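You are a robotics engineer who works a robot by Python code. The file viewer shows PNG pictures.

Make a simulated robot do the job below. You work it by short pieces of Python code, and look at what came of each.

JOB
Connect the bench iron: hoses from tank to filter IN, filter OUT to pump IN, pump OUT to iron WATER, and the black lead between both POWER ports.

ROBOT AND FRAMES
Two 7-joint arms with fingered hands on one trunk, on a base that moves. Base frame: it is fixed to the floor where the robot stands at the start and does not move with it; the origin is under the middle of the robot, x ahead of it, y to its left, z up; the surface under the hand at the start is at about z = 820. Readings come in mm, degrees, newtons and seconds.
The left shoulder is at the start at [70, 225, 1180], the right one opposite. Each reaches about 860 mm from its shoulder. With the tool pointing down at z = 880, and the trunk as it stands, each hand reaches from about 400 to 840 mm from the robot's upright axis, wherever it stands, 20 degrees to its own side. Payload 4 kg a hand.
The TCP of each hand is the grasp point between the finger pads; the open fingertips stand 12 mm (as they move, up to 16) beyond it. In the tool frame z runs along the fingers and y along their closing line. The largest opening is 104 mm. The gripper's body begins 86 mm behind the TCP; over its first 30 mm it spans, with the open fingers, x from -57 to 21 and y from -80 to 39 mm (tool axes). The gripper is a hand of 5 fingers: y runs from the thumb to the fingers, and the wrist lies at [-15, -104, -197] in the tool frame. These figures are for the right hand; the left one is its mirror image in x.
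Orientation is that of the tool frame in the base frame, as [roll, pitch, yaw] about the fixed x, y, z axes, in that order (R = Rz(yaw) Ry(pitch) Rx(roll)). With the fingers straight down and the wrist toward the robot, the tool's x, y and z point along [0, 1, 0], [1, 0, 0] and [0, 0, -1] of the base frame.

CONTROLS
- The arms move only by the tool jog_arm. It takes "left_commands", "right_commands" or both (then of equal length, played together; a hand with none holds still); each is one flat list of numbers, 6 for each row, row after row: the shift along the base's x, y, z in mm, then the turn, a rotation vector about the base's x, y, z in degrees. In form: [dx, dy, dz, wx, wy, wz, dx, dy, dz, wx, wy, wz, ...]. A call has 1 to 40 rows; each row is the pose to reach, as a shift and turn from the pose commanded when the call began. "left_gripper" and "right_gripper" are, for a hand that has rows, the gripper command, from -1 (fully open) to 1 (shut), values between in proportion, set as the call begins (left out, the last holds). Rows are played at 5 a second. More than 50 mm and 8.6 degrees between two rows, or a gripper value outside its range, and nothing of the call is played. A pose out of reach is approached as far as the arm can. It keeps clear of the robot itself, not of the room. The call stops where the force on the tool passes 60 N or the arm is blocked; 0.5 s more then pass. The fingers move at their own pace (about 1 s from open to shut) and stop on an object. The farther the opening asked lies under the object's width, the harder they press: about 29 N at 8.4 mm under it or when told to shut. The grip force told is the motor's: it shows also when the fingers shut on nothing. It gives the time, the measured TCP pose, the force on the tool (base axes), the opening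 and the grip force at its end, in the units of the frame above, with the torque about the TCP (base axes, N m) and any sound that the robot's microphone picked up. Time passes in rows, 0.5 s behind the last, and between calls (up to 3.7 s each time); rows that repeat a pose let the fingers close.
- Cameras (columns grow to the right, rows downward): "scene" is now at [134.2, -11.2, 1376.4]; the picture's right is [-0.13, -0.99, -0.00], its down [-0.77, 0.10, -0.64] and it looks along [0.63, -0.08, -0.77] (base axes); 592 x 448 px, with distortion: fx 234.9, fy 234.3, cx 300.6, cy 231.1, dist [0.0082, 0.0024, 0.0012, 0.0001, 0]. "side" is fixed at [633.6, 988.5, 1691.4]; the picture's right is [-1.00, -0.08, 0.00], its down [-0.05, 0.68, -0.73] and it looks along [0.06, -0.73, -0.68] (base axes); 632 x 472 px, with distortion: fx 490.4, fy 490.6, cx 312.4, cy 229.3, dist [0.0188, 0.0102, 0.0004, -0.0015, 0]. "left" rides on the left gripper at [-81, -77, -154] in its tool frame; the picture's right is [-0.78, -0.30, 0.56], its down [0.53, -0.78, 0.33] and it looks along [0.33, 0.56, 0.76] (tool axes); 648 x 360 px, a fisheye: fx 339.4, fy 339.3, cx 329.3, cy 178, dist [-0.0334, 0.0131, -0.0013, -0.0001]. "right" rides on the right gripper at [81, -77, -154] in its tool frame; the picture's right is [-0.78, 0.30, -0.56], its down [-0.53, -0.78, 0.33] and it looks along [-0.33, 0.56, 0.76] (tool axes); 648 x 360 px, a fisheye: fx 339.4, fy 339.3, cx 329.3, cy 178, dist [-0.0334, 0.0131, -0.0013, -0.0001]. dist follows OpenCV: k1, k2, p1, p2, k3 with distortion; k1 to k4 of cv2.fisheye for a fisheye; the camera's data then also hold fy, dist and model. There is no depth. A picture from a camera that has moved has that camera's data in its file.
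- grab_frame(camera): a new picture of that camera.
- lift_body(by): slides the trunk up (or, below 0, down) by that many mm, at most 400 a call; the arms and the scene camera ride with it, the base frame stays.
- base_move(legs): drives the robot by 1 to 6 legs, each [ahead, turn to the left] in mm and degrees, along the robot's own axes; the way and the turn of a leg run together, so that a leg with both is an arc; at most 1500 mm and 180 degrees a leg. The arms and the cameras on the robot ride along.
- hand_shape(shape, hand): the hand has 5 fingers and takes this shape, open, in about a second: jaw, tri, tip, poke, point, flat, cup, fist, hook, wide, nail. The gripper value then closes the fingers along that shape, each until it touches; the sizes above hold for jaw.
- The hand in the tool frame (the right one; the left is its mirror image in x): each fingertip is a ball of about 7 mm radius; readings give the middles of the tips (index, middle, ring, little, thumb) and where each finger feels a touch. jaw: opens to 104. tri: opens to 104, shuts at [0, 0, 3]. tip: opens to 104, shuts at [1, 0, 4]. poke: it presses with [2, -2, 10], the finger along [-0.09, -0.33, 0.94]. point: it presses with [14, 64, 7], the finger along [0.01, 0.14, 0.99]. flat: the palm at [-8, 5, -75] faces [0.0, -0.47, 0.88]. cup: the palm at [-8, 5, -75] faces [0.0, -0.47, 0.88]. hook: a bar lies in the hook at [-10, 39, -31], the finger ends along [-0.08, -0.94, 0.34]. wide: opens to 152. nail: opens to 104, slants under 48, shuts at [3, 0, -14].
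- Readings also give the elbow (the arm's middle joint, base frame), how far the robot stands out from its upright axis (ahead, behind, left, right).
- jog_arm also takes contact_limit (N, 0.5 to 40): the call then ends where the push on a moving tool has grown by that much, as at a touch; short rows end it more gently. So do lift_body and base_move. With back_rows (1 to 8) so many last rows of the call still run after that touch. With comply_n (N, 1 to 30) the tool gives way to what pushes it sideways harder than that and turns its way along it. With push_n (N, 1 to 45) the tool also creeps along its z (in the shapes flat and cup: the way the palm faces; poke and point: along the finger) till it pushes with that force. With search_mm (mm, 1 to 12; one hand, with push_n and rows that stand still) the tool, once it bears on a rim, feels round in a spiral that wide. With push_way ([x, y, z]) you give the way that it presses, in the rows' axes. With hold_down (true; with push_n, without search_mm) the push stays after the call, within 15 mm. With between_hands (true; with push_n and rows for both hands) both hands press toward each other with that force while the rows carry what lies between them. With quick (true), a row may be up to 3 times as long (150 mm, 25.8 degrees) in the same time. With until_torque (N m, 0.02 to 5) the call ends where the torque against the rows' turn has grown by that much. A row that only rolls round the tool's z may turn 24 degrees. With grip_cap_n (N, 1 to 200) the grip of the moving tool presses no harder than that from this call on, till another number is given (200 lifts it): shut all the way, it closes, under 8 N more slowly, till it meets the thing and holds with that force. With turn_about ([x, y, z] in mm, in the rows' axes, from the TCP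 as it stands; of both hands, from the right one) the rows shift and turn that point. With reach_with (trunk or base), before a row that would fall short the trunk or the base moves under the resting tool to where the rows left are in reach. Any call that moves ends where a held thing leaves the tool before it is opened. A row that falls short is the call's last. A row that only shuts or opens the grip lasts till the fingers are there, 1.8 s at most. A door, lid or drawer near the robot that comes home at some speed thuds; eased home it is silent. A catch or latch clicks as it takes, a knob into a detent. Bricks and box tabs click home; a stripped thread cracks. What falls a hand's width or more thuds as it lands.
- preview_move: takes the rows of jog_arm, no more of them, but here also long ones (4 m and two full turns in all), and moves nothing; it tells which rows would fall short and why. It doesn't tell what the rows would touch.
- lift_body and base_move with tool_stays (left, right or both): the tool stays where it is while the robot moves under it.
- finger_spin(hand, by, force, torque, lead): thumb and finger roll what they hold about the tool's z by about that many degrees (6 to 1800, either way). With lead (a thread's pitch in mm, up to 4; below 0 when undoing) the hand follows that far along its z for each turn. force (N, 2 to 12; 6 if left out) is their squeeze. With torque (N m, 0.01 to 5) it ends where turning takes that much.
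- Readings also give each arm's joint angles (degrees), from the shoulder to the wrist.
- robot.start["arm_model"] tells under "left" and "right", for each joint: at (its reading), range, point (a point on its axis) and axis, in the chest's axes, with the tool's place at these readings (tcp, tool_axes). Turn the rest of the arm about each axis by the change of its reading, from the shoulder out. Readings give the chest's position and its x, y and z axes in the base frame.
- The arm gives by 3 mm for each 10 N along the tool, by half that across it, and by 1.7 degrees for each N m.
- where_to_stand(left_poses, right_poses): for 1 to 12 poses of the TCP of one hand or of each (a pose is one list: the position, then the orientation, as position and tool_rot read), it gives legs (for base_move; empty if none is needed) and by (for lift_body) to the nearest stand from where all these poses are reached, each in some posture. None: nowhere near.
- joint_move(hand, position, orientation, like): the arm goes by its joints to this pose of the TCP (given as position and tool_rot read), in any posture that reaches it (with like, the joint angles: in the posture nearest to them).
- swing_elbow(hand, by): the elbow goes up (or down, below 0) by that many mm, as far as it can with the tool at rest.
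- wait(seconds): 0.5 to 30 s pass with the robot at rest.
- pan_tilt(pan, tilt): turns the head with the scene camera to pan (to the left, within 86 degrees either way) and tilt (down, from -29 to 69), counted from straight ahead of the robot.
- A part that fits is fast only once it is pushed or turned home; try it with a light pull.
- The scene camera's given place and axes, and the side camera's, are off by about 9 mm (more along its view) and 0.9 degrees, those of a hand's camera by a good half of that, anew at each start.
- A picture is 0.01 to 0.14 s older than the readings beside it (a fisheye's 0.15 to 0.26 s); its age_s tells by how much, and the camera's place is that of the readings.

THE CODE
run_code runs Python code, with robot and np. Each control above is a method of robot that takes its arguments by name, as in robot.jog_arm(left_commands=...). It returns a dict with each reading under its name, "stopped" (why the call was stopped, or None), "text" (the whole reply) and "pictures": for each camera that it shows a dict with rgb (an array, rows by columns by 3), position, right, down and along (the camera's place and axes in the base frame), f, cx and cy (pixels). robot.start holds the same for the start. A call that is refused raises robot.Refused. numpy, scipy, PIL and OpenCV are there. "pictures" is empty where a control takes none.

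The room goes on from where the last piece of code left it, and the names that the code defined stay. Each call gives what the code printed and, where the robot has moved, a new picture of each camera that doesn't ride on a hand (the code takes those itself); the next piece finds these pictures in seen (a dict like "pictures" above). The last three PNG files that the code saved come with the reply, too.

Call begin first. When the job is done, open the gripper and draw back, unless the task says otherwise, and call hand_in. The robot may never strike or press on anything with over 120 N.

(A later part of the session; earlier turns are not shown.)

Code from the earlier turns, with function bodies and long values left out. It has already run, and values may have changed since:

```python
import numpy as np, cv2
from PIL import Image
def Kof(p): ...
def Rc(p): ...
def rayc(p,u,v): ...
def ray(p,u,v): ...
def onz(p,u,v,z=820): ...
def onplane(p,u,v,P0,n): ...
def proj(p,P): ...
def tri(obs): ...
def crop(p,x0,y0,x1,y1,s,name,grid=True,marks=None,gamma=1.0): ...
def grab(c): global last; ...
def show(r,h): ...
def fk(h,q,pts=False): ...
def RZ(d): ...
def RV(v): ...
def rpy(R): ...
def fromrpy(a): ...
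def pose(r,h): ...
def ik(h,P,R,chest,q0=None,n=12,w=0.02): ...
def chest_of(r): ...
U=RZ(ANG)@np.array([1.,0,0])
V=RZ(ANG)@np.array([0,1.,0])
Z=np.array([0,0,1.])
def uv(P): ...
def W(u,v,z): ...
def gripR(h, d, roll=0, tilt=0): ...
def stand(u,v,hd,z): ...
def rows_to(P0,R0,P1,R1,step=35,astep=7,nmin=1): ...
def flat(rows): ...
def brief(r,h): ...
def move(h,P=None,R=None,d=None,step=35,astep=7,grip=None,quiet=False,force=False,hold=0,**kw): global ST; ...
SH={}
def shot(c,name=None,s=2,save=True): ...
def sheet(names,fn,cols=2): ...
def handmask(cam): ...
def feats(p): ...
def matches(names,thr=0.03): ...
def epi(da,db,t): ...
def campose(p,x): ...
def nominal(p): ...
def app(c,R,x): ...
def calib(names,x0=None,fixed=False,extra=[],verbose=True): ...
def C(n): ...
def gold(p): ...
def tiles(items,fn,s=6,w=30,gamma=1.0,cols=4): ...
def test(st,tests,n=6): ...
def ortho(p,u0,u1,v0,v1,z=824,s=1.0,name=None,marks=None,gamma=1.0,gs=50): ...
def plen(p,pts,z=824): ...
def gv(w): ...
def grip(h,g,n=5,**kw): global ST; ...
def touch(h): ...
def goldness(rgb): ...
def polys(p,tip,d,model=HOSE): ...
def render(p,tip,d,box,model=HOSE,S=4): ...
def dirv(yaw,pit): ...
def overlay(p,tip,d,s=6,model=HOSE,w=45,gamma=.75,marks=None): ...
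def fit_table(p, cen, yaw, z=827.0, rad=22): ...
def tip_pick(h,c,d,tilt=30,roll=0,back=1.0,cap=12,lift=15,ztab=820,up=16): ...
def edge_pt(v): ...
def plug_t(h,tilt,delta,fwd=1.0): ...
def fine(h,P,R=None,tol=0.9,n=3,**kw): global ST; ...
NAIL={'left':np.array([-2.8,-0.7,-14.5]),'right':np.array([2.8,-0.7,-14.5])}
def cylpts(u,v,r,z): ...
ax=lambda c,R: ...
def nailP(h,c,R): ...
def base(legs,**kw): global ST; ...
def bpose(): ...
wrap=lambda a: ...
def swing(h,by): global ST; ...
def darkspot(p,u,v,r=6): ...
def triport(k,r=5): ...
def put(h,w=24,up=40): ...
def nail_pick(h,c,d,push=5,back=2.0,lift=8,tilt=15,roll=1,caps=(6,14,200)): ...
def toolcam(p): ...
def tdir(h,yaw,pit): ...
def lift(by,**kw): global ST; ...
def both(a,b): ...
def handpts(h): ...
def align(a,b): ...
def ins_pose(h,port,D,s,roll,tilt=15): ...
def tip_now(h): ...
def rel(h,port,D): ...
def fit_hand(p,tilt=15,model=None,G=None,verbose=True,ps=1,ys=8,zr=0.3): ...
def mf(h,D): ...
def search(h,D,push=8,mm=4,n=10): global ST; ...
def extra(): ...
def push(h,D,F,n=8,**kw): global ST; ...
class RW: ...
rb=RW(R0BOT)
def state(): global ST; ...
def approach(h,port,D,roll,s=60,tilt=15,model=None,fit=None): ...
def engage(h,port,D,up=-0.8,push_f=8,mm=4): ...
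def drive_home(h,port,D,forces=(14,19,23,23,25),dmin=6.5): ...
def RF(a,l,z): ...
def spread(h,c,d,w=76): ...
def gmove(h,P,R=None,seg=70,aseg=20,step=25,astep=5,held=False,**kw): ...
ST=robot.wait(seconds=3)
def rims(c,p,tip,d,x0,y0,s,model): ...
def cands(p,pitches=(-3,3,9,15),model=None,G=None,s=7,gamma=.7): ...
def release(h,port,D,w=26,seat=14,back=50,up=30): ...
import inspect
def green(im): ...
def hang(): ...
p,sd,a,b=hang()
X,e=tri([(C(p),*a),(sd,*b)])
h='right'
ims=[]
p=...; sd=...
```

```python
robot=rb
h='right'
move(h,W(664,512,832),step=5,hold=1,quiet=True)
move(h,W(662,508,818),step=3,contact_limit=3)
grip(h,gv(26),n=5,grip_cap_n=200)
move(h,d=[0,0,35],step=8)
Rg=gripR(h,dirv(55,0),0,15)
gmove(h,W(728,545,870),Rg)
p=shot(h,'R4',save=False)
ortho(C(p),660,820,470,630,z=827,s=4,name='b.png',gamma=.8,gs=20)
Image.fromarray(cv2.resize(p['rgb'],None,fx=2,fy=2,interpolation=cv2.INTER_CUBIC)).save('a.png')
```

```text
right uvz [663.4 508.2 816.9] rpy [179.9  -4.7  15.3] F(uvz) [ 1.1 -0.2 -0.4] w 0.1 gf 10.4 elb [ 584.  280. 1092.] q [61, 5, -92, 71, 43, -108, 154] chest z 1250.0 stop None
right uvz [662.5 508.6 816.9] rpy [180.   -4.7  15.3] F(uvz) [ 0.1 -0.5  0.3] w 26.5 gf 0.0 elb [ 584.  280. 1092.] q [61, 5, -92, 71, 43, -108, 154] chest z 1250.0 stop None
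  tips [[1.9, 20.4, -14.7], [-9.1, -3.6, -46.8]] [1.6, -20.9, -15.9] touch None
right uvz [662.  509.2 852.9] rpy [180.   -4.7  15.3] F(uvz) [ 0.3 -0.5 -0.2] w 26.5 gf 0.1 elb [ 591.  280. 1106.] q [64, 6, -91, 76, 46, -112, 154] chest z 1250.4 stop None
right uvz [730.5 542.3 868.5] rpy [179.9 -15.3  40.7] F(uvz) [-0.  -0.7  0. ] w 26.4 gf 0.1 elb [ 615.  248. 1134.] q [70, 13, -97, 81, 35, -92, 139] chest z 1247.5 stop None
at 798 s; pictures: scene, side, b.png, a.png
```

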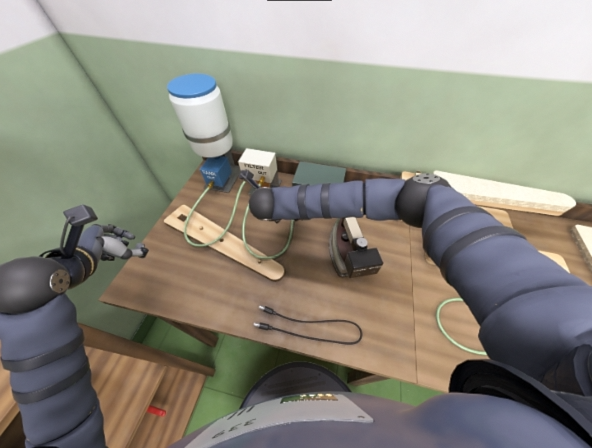

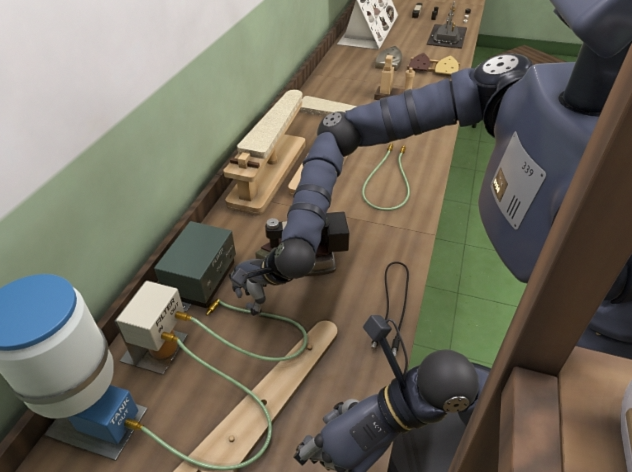

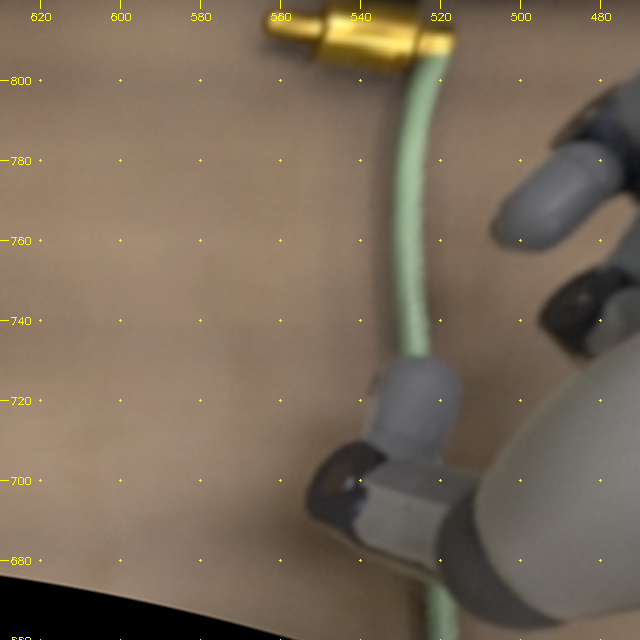

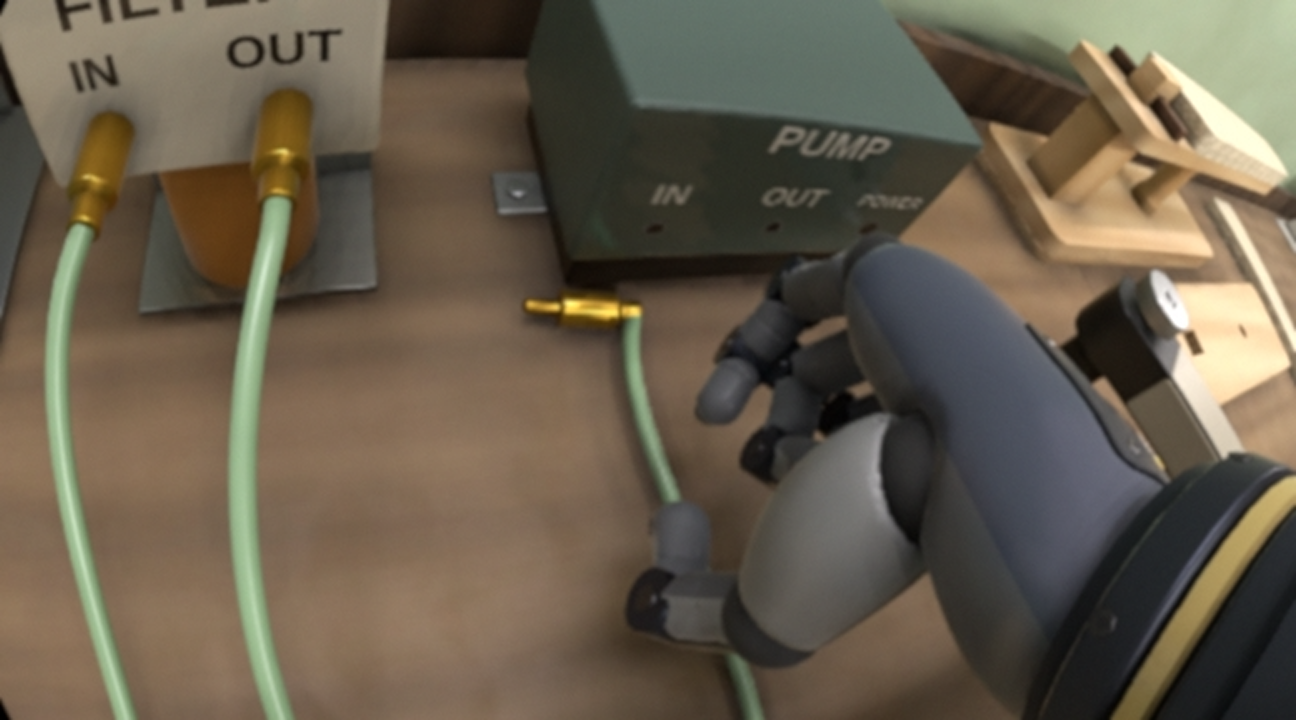

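```python
robot=rb
a=ortho(seen['side'],440,860,380,760,z=835,s=2.2,gamma=.8)
b=ortho(seen['scene'],440,860,380,760,z=835,s=2.2,gamma=.8)
Image.fromarray(np.hstack([a,b])).save('a.png')
p=SH['R4']
for z in (824,830,836):
    o=ortho(C(p),735,800,505,545,z=z,s=2,gs=1000); g=green(o)
    print(z,[round(float(545-(g[int((800-u)*2)]@np.arange(g.shape[1]))/max(1e-6,g[int((800-u)*2)].sum())/2),1) for u in (790,770,750,740)])
```

```text
824 [525.1, 527.1, 526.3, 525.4]
830 [527.2, 529.7, 529.3, 528.0]
836 [529.0, 532.2, 531.9, 530.7]
at 798 s; pictures: a.png
```

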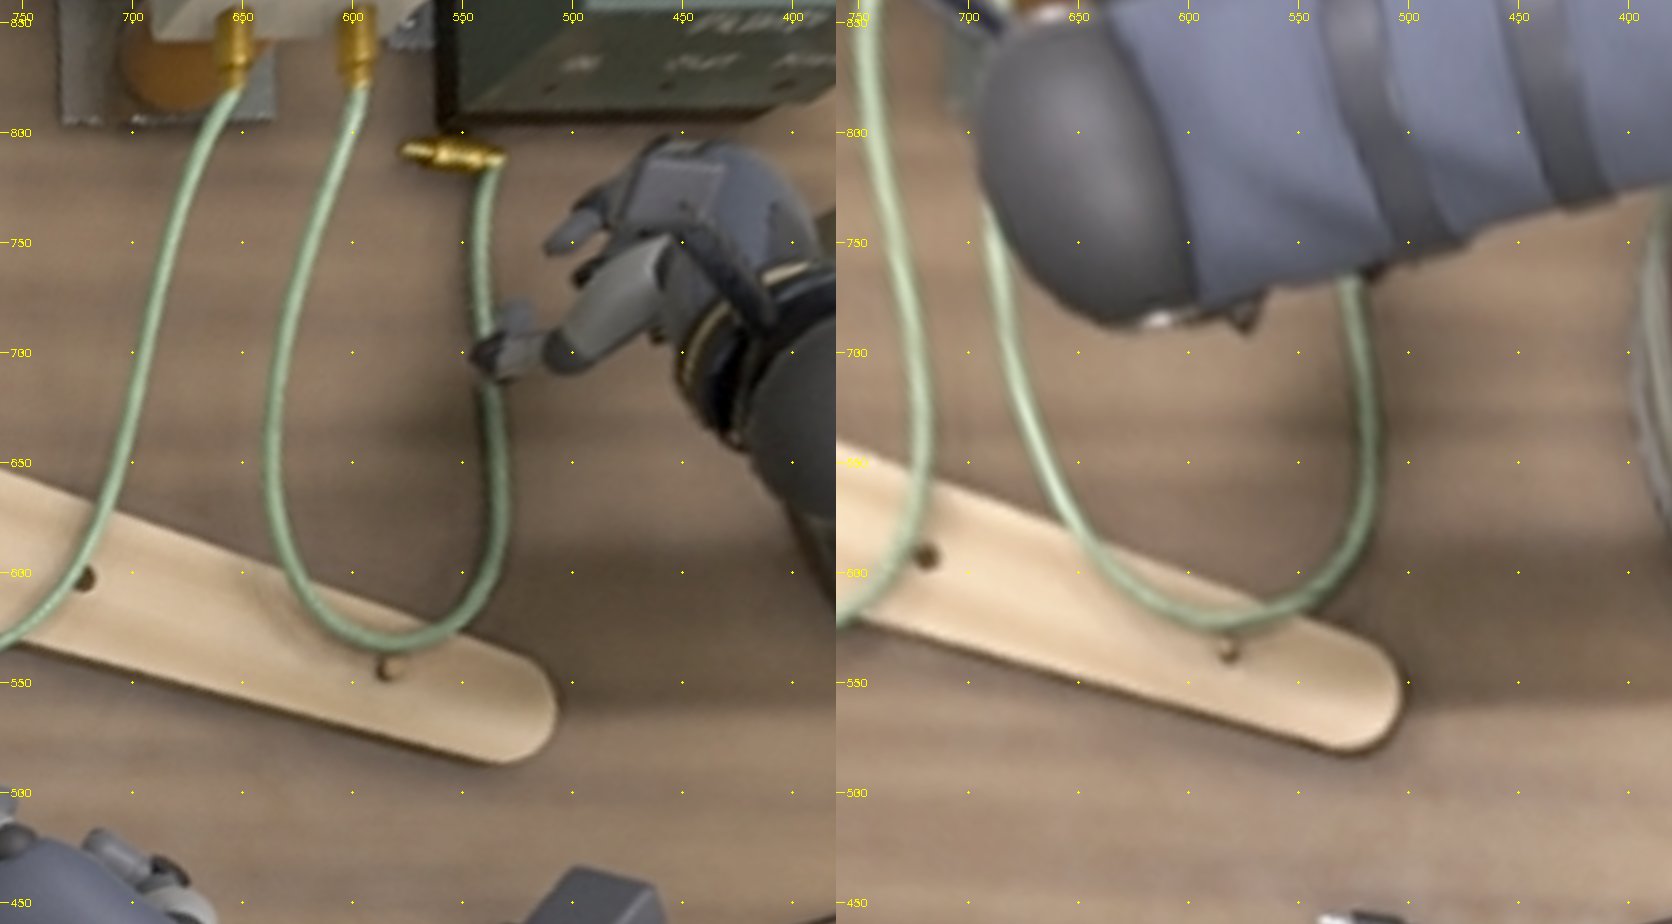

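```python
robot=rb
h='right'
Rg=gripR(h,dirv(25,0),0,8)
c=W(742,527,828)
gmove(h,c-Rg@NAIL[h]+[0,0,25],Rg)
move(h,c-Rg@NAIL[h],Rg,step=4,contact_limit=2.5,hold=1)
grip(h,1,n=8,grip_cap_n=8)
ims=[]
def two():
    p=shot(h,save=False); sd=shot('side',save=False)
    ims.append(np.vstack([crop(p,150,120,400,320,2,None,gamma=.8,grid=False),crop(sd,190,270,315,370,4,None,grid=False)]))
two()
for P in [(722,527,835),(712,530,870),(712,532,900)]:
    move(h,W(*P),step=6,hold=2,quiet=True); two()
brief(ST,h)
Image.fromarray(np.hstack(ims)).save('a.png')
```

```text
right uvz [741.4 526.2 838.9] rpy [-179.8   -8.2   10. ] F(uvz) [-0.3  0.1  0.1] w 26.4 gf 0.0 elb [ 582.  311. 1114.] q [65, 0, -89, 52, 42, -102, 147] chest z 1247.5 stop None
right uvz [744.  526.6 813.1] rpy [179.8  -8.2  10.7] F(uvz) [0.3 0.5 2.5] w 26.3 gf 0.1 elb [ 572.  321. 1104.] q [64, -2, -91, 47, 42, -98, 146] chest z 1251.9 stop None
right uvz [744.  526.2 812.9] rpy [179.6  -8.   10.7] F(uvz) [-0.5 -0.6  1.7] w 1.0 gf 8.4 elb [ 572.  321. 1104.] q [64, -2, -91, 47, 42, -98, 146] chest z 1251.9 stop None
  tips [[3.5, 5.1, -14.3], [-9.6, -3.5, -53.9]] [1.7, -10.9, -15.7] touch [[2.0, 4.5, -6.6], None, None, None, [-0.4, -6.0, -6.7]]
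right uvz [711.3 532.2 900.9] rpy [179.7  -8.   10.7] F(uvz) [ 0.3  0.9 -0.4] w 0.6 gf 3.9 elb [ 596.  300. 1131.] q [69, 2, -87, 66, 46, -113, 151] chest z 1250.0 stop None
at 814 s; pictures: scene, side, a.png
```

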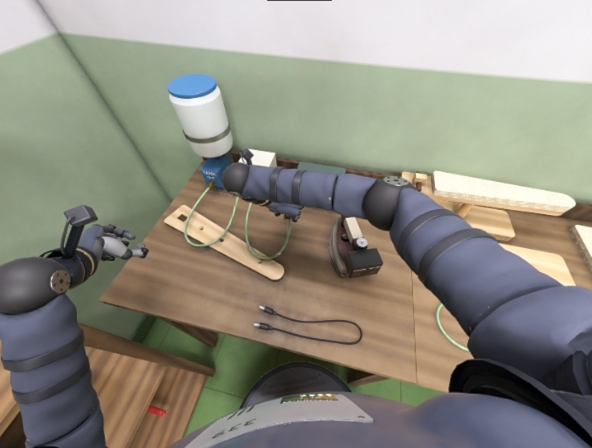

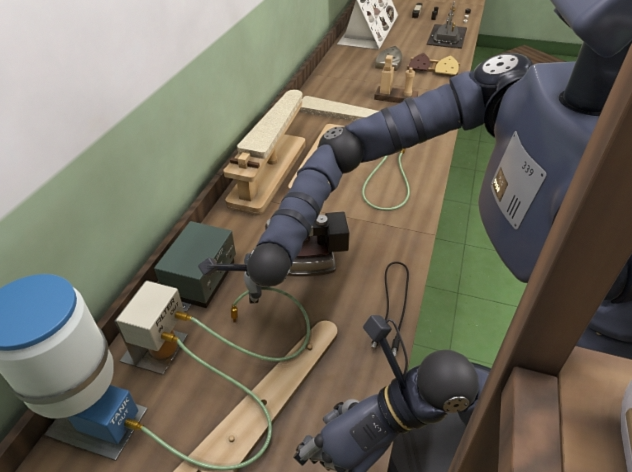

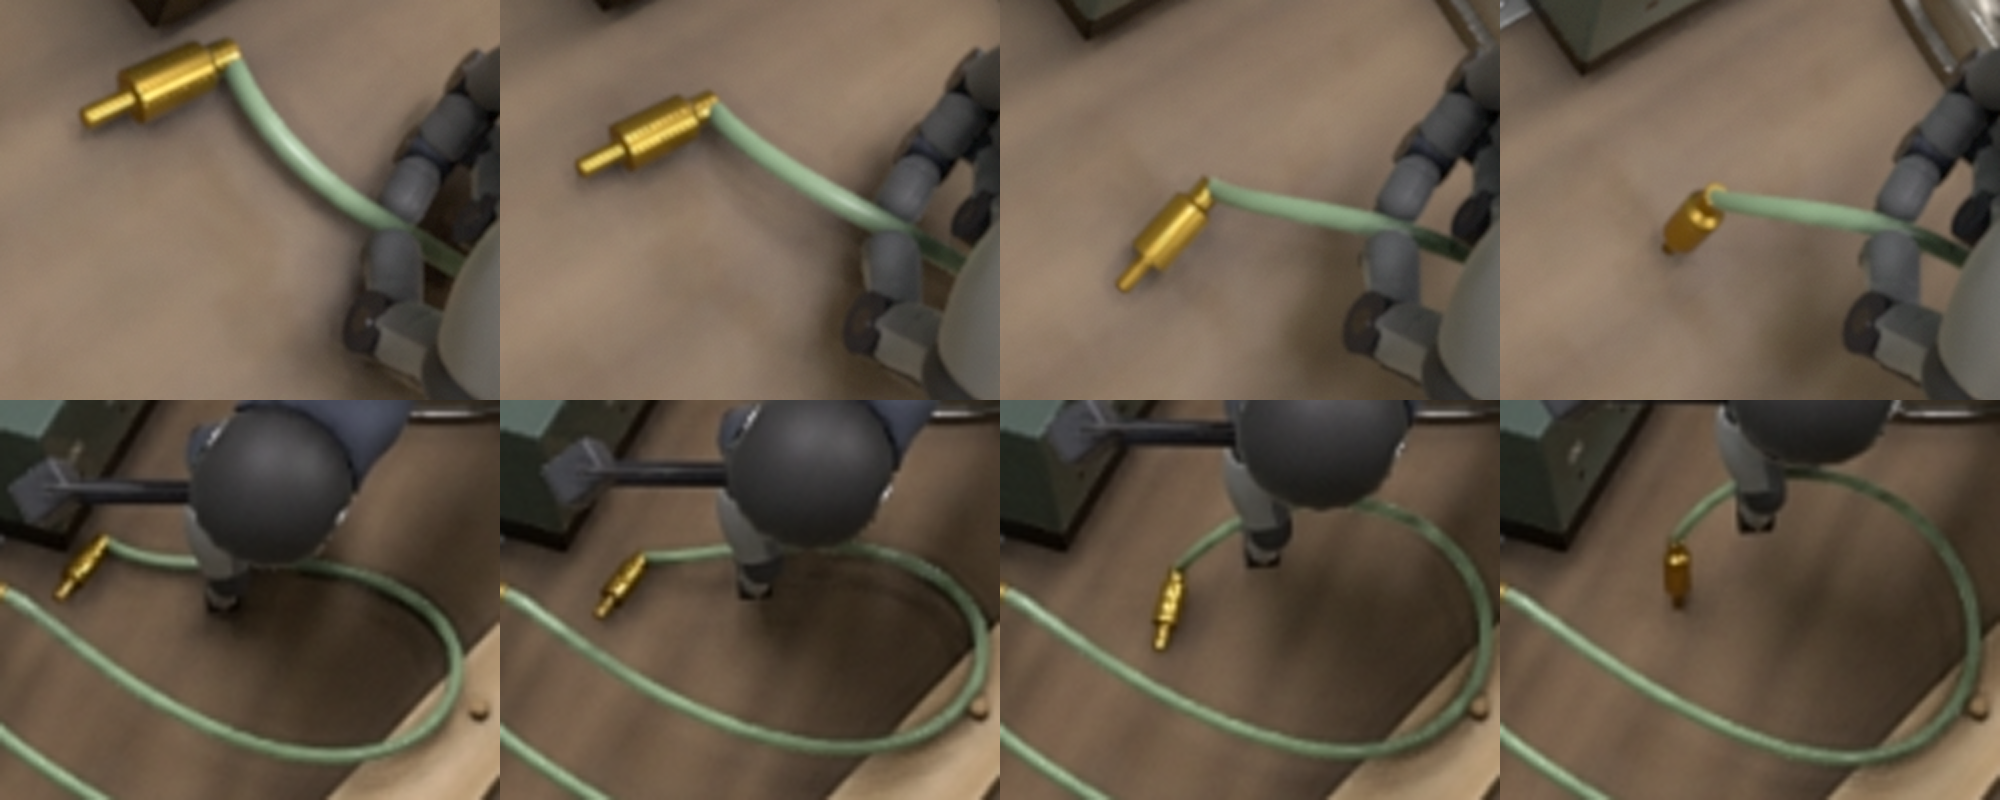

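```python
robot=rb
h='right'
ims=[]
move(h,W(715,530,912),step=6,hold=1,quiet=True)
move(h,W(738,528,910),step=5,hold=4,quiet=True); two()
move(h,W(736,528,892),step=5,hold=2,quiet=True); two()
for P in [(712,527,878),(685,524,855)]:
    move(h,W(*P),step=6,hold=2,quiet=True); two()
brief(ST,h)
Image.fromarray(np.hstack(ims)).save('a.png')
```

```text
right uvz [685.7 525.2 855.1] rpy [179.7  -8.   10.7] F(uvz) [-0.   0.4 -0.1] w 0.6 gf 3.6 elb [ 585.  299. 1104.] q [64, 2, -89, 68, 44, -112, 156] chest z 1249.1 stop None
at 827 s; pictures: scene, side, a.png
```

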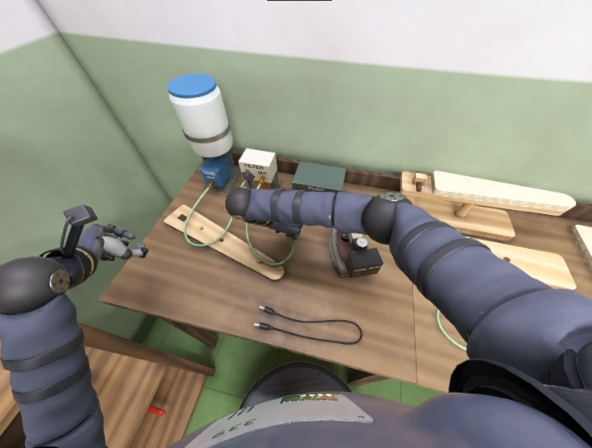

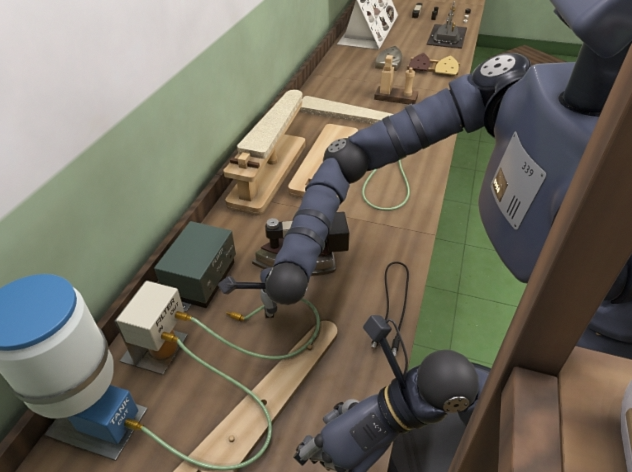

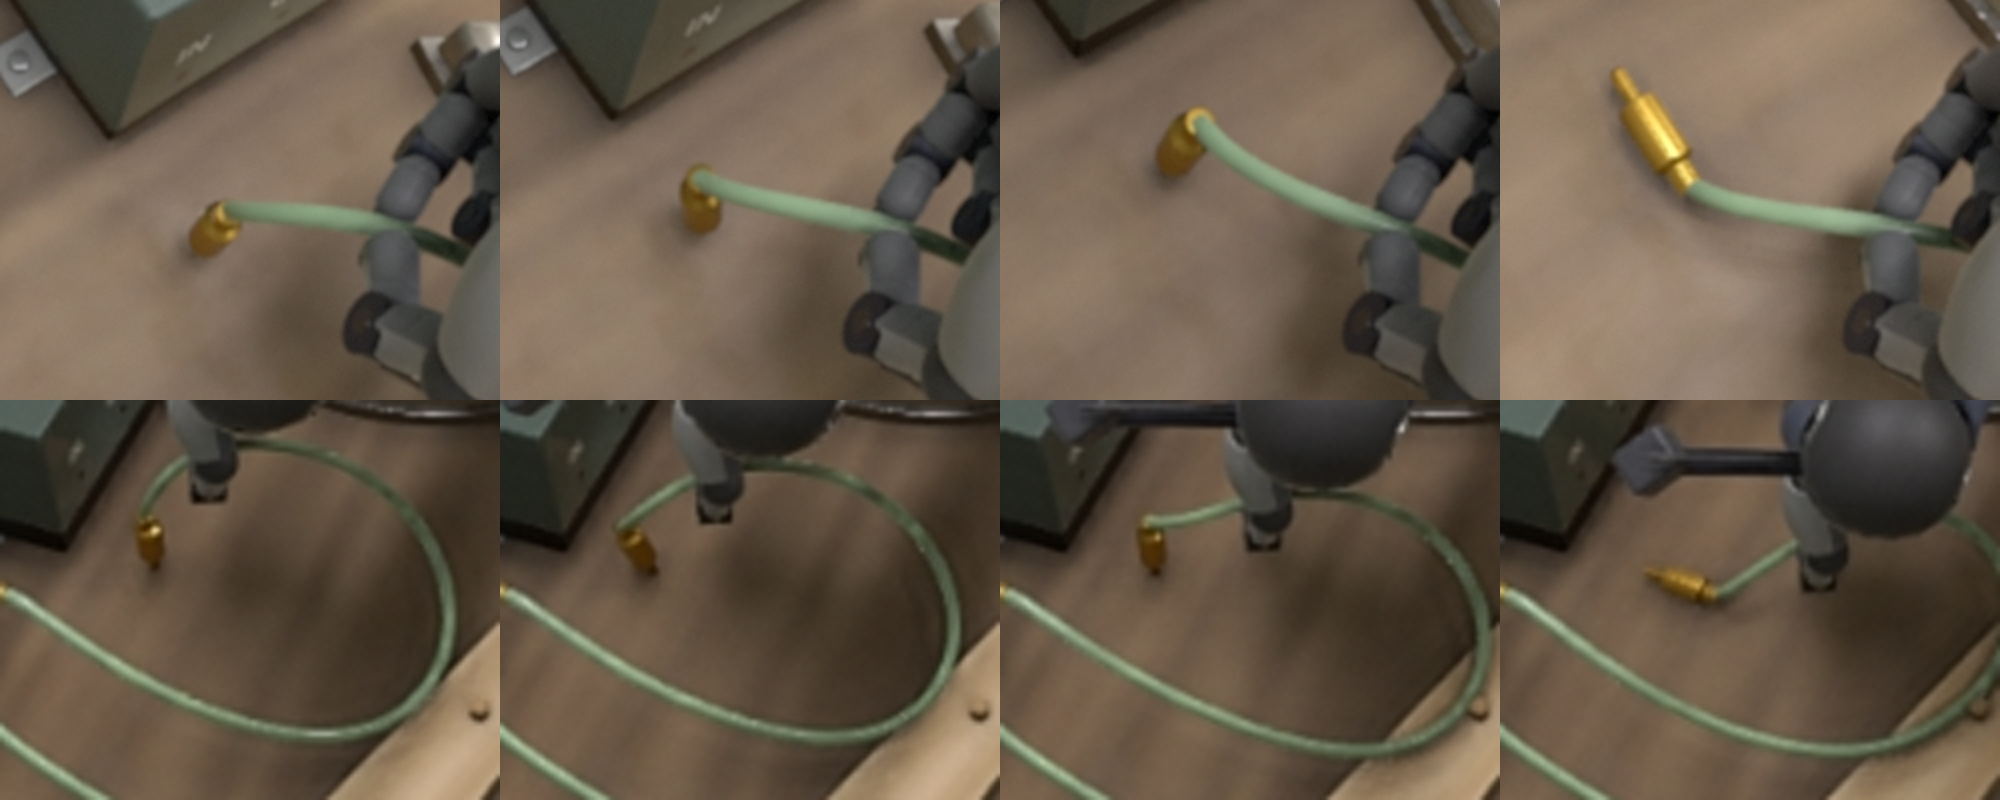

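```python
robot=rb
h='right'
ims=[]
move(h,W(668,518,832),step=4,hold=1,quiet=True); two()
move(h,W(665,516,816),step=3,contact_limit=2.5); two()
grip(h,gv(8),n=4); two()
grip(h,gv(26),n=4,grip_cap_n=200); 
move(h,d=[0,0,30],step=8); two()
Image.fromarray(np.hstack(ims)).save('a.png')
p=shot(h,'R4',save=False)
ortho(C(p),660,820,470,630,z=827,s=4,name='b.png',gamma=.8,gs=20)
```

```text
right uvz [664.1 516.4 817.1] rpy [179.7  -8.   10.7] F(uvz) [0.  0.2 1.4] w 0.6 gf 3.3 elb [ 576.  292. 1088.] q [60, 3, -91, 68, 42, -109, 159] chest z 1251.0 stop None
right uvz [664.3 516.5 816.9] rpy [179.7  -8.   10.7] F(uvz) [-0.2  0.1  0.4] w 8.8 gf 0.1 elb [ 576.  292. 1088.] q [60, 3, -91, 68, 42, -109, 159] chest z 1251.0 stop None
  tips [[3.4, 11.6, -13.0], [-7.9, -4.1, -47.8]] [1.7, -11.3, -14.6] touch None
right uvz [664.2 516.5 816.9] rpy [179.7  -8.   10.7] F(uvz) [ 0.3 -0.2  0.4] w 25.7 gf 0.0 elb [ 576.  292. 1088.] q [60, 3, -91, 68, 42, -109, 159] chest z 1251.0 stop None
  tips [[1.7, 19.7, -13.0], [-7.9, -4.1, -47.8]] [2.2, -20.5, -15.0] touch None
right uvz [664. 517. 846.] rpy [179.7  -8.   10.7] F(uvz) [0.4 0.4 0.2] w 25.5 gf 0.0 elb [ 581.  291. 1098.] q [62, 4, -89, 72, 43, -113, 159] chest z 1250.9 stop None
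at 839 s; pictures: scene, side, a.png, b.png
```

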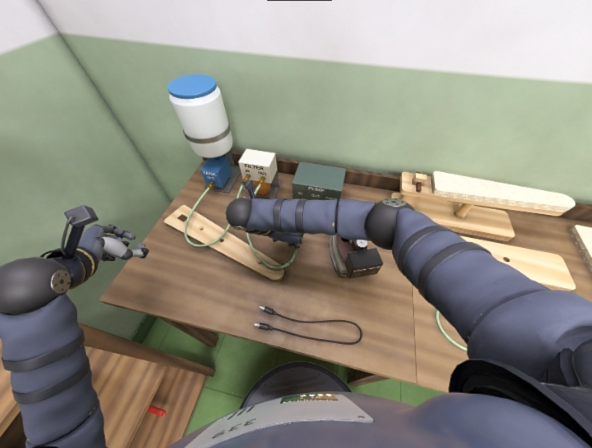

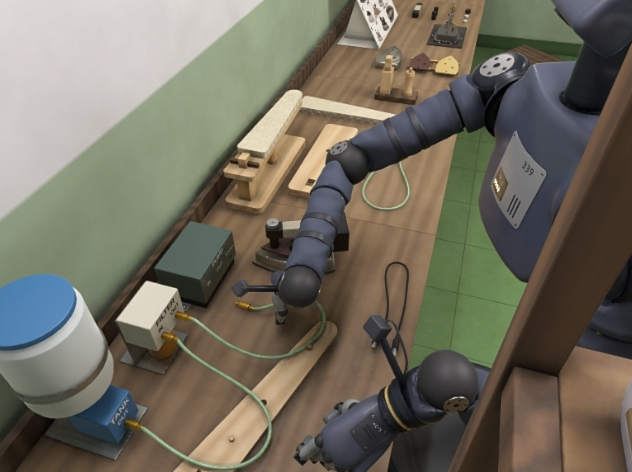

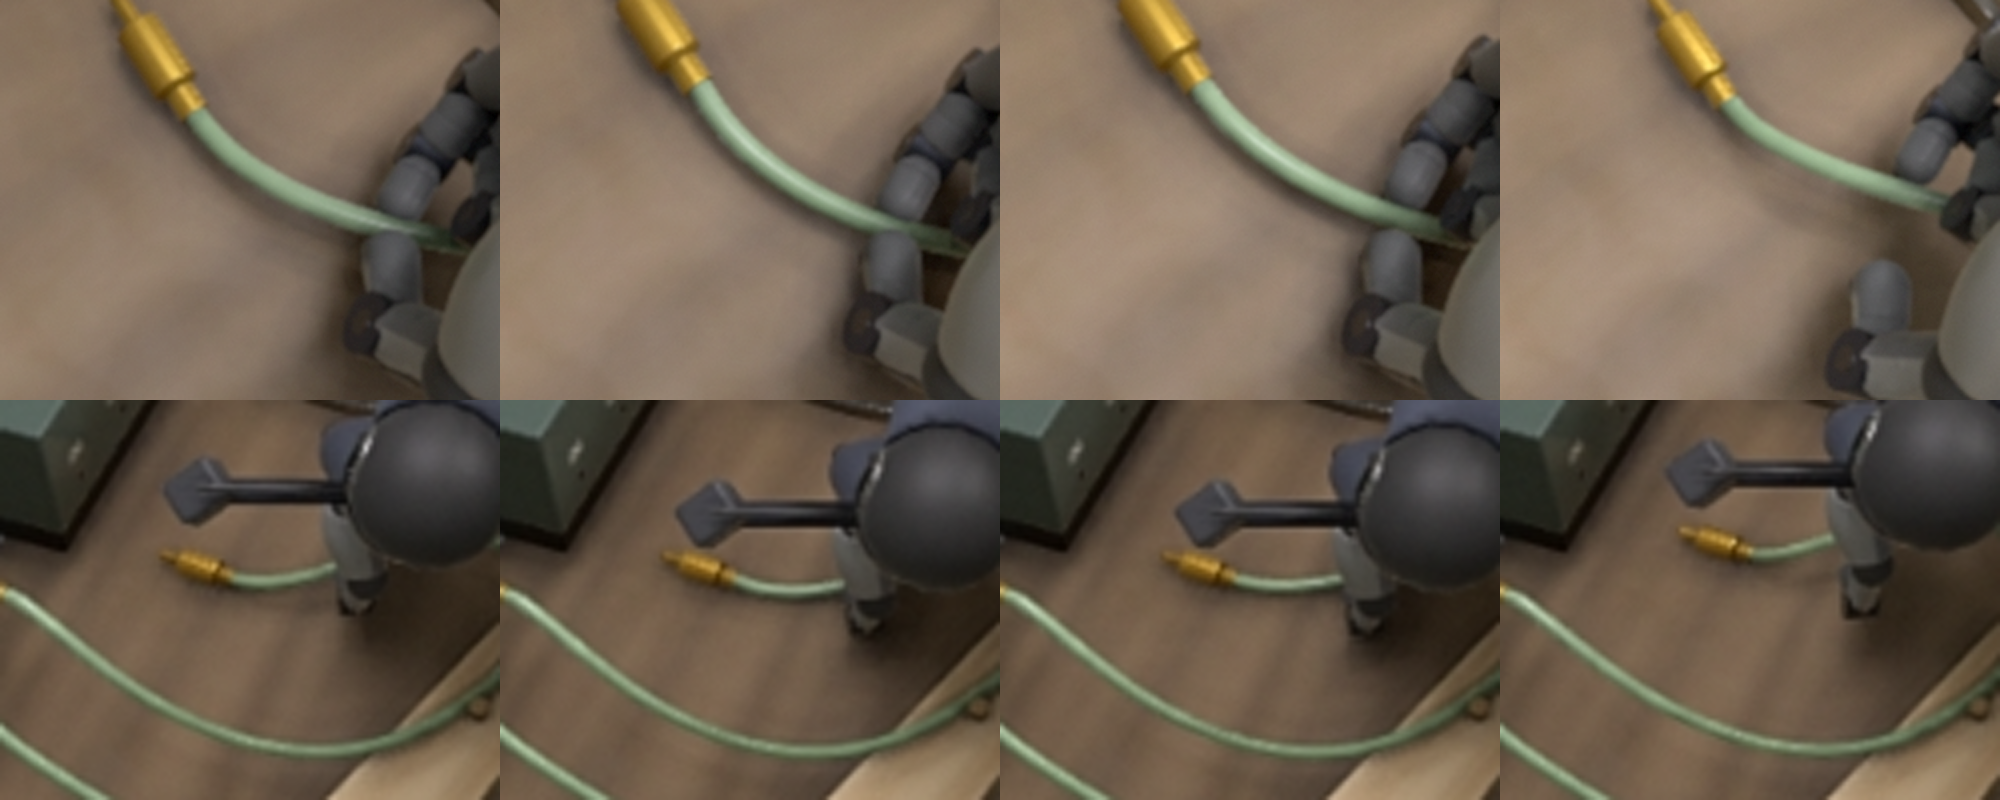

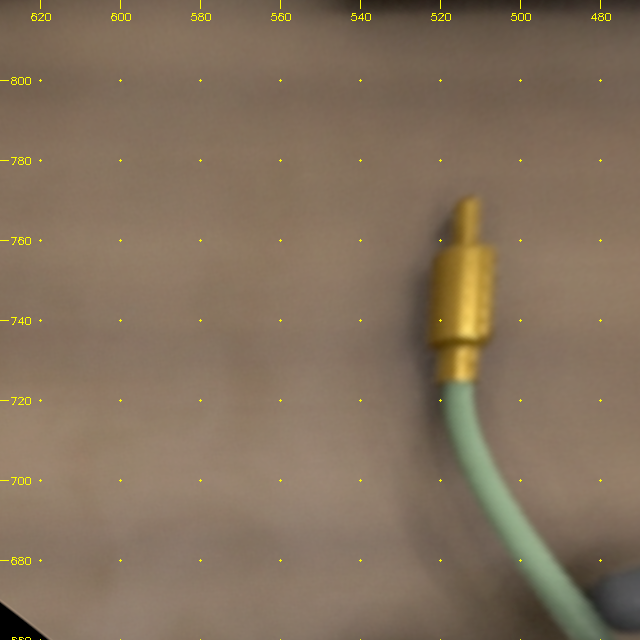

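```python
robot=rb
h='right'
a=crop(SH['R4'],250,130,450,330,4,None,gamma=.7,grid=False)
grip(h,gv(50),n=5)
move(h,d=[0,0,20],step=6,hold=2)
p=shot(h,'R5',save=False)
b=crop(p,250,130,450,330,4,None,gamma=.7,grid=False)
Image.fromarray(np.hstack([a,b])).save('a.png')
ortho(C(p),660,820,450,610,z=827,s=4,name='b.png',gamma=.8,gs=20)
```

```text
right uvz [664.  517.1 845.9] rpy [179.7  -8.   10.7] F(uvz) [ 0.5 -0.2 -0.7] w 50.1 gf 0.1 elb [ 581.  291. 1098.] q [62, 4, -89, 72, 43, -113, 159] chest z 1251.0 stop None
  tips [[0.5, 31.7, -12.0], [-7.9, -4.1, -47.8]] [1.3, -33.0, -13.1] touch None
right uvz [666.2 514.6 864.7] rpy [179.7  -8.   10.7] F(uvz) [-0.2  0.1 -0.3] w 50.1 gf 0.0 elb [ 591.  286. 1106.] q [64, 5, -89, 75, 45, -115, 159] chest z 1250.5 stop None
at 843 s; pictures: scene, side, a.png, b.png
```

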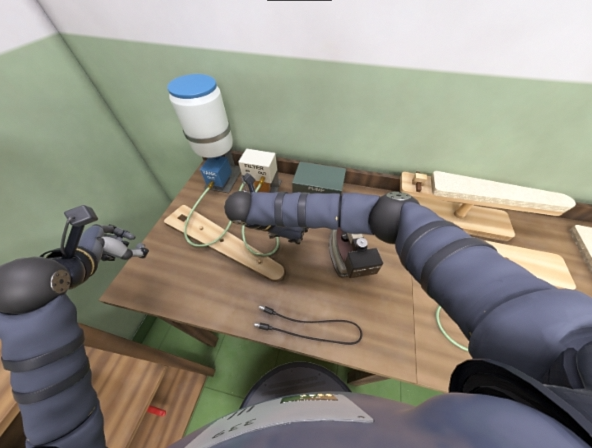

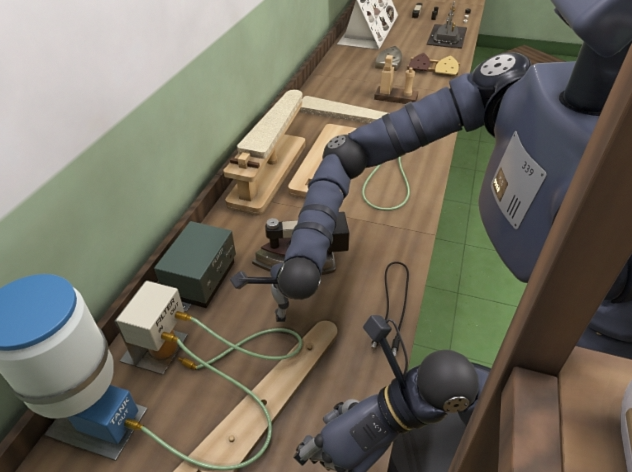

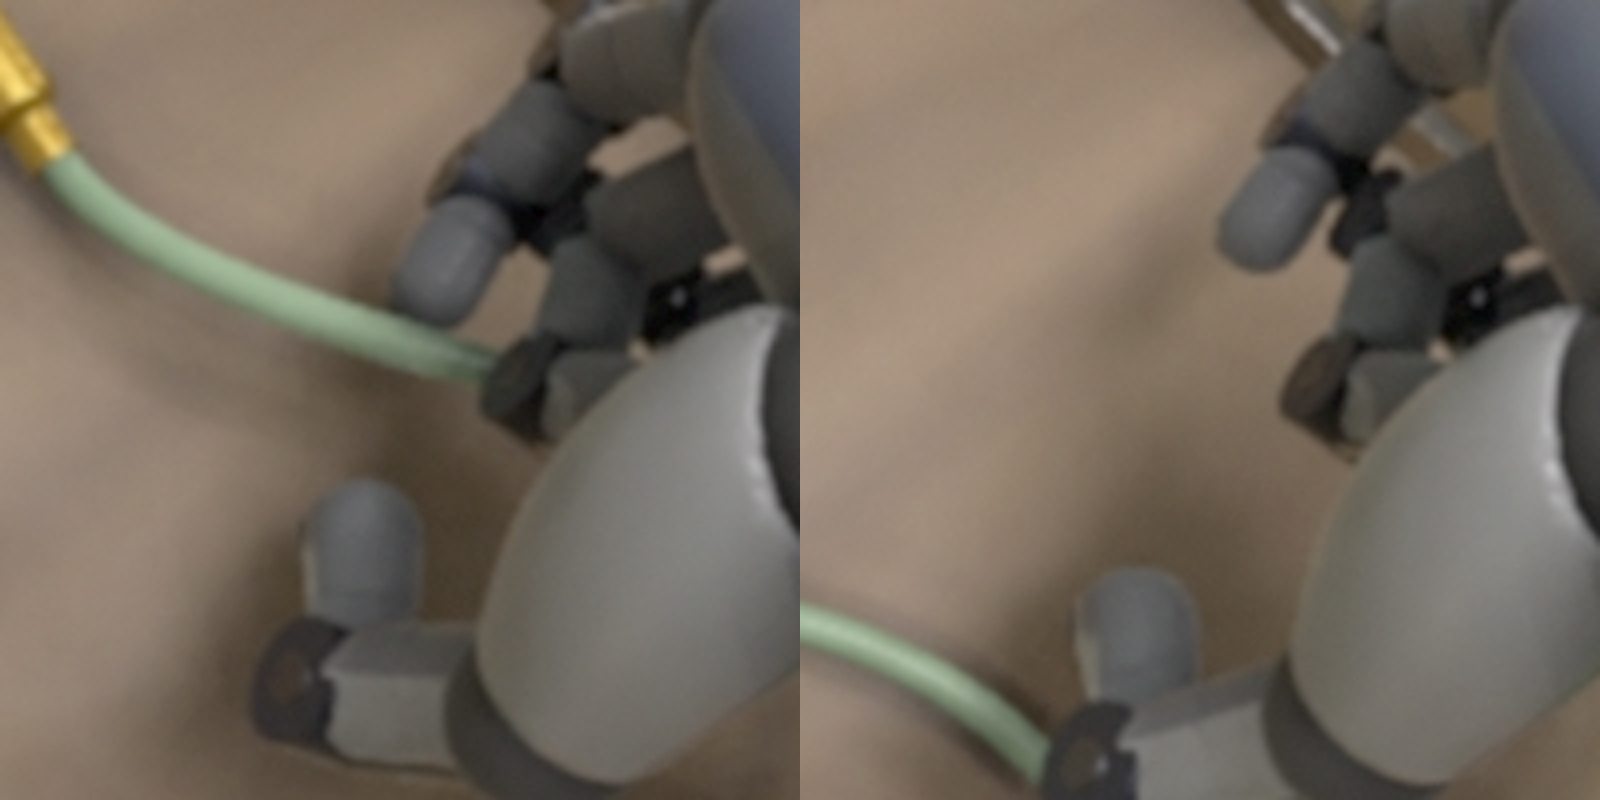

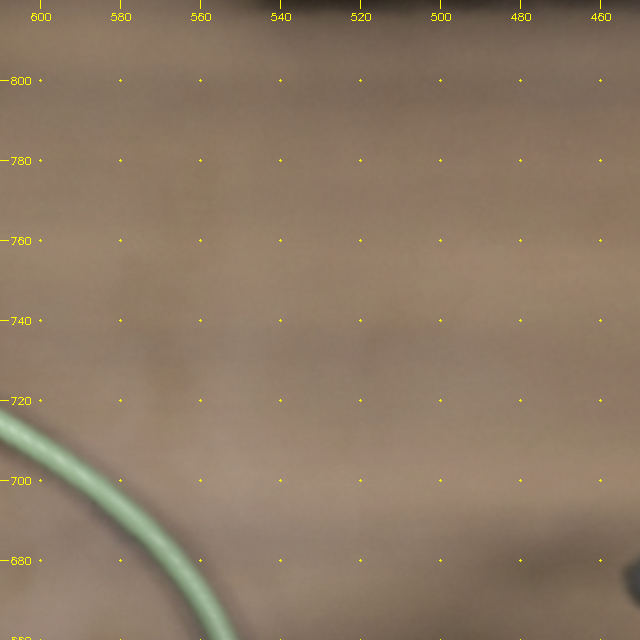

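```python
robot=rb
h='right'
grip(h,gv(26),n=4)
Rg=gripR(h,dirv(55,0),0,12)
gmove(h,W(700,570,880),Rg)
p=shot(h,'R6',save=False)
ortho(C(p),620,840,520,740,z=824,s=4,name='b.png',gamma=.8,gs=20)
ortho(shot('side',save=False),520,860,460,800,z=830,s=2.5,gamma=.8,name='a.png')
```

```text
right uvz [666.1 514.7 864.5] rpy [179.7  -8.   10.7] F(uvz) [-0.5  0.4 -0.4] w 26.1 gf 0.0 elb [ 591.  286. 1106.] q [64, 5, -89, 75, 45, -115, 159] chest z 1250.5 stop None
  tips [[1.9, 20.1, -13.8], [-8.4, -4.9, -46.9]] [1.5, -21.4, -15.2] touch None
right uvz [698.2 570.3 878.6] rpy [-180.   -11.9   40.7] F(uvz) [ 0.2  0.5 -0.3] w 26.1 gf 0.0 elb [ 606.  281. 1138.] q [70, 6, -96, 78, 38, -98, 138] chest z 1251.0 stop None
at 849 s; pictures: scene, side, b.png, a.png
```

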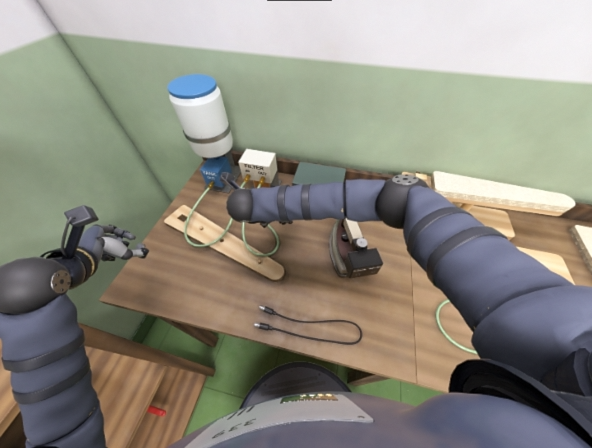

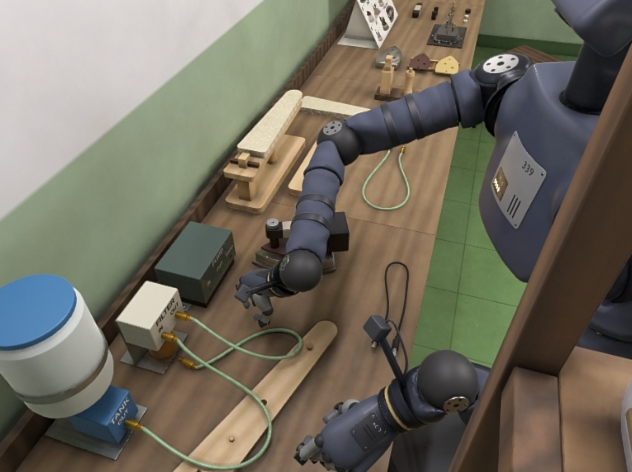

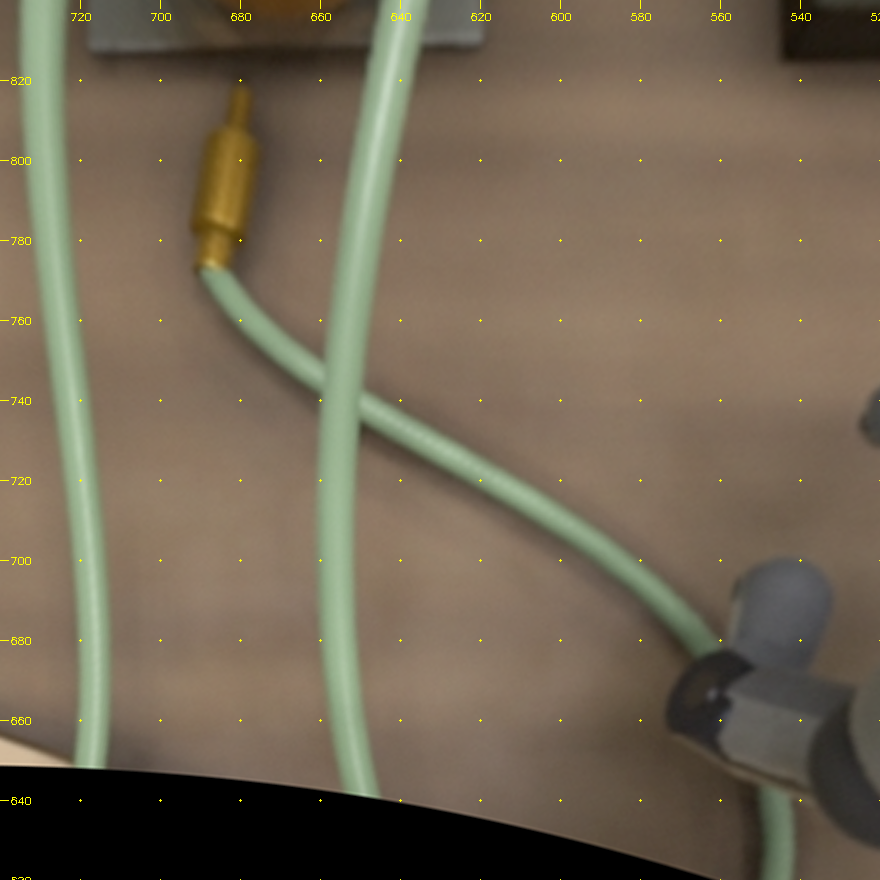

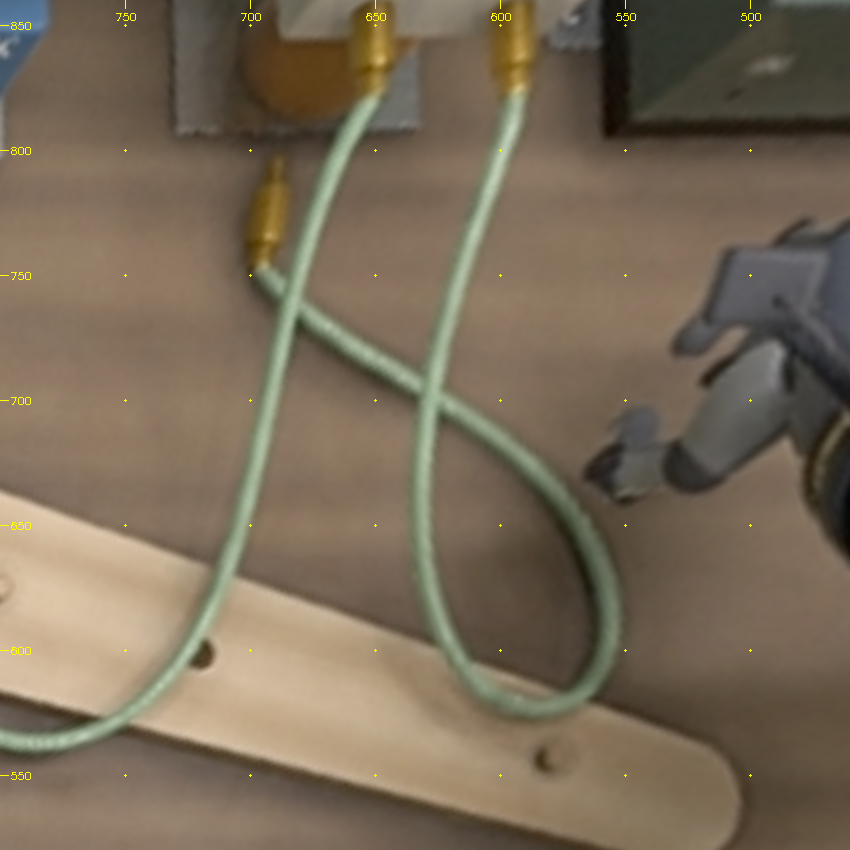

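```python
robot=rb
state(); brief(ST,'left'); print(bpose() if True else '')
T=[]
for nm,c,yaw,t in [('a',(630,545,828),-10,15),('a2',(640,545,828),-25,15),('b',(540,440,850),-35,25),('b2',(550,450,850),-50,25),('b3',(550,450,850),-35,10)]:
    Rg=gripR('left',dirv(yaw,0),0,t); T.append((nm,'left',W(*c)-Rg@NAIL['left'],Rg))
for nm,h,P,R in T:
    print(nm, robot.where_to_stand(left_poses=[list(map(float,P))+list(map(float,rpy(R)))])['text'][:200])
```

```text
left uvz [478.5 807.1 991.9] rpy [-179.7   34.9  141.3] F(uvz) [ 0.5 -0.4 -0.3] w 26.1 gf 0.1 elb [105. 685. 938.] q [-2, 17, 13, 136, 17, -87, 56] chest z 1251.0 stop None
(np.float64(161.77128850337058), np.float64(353.2854656166303), 23.2)
a legs: []
by: 0.0
a2 legs: []
by: 0.0
b legs: []
by: 0.0
b2 legs: []
by: 0.0
b3 legs: []
by: 0.0
at 849 s; pictures: scene, side
```

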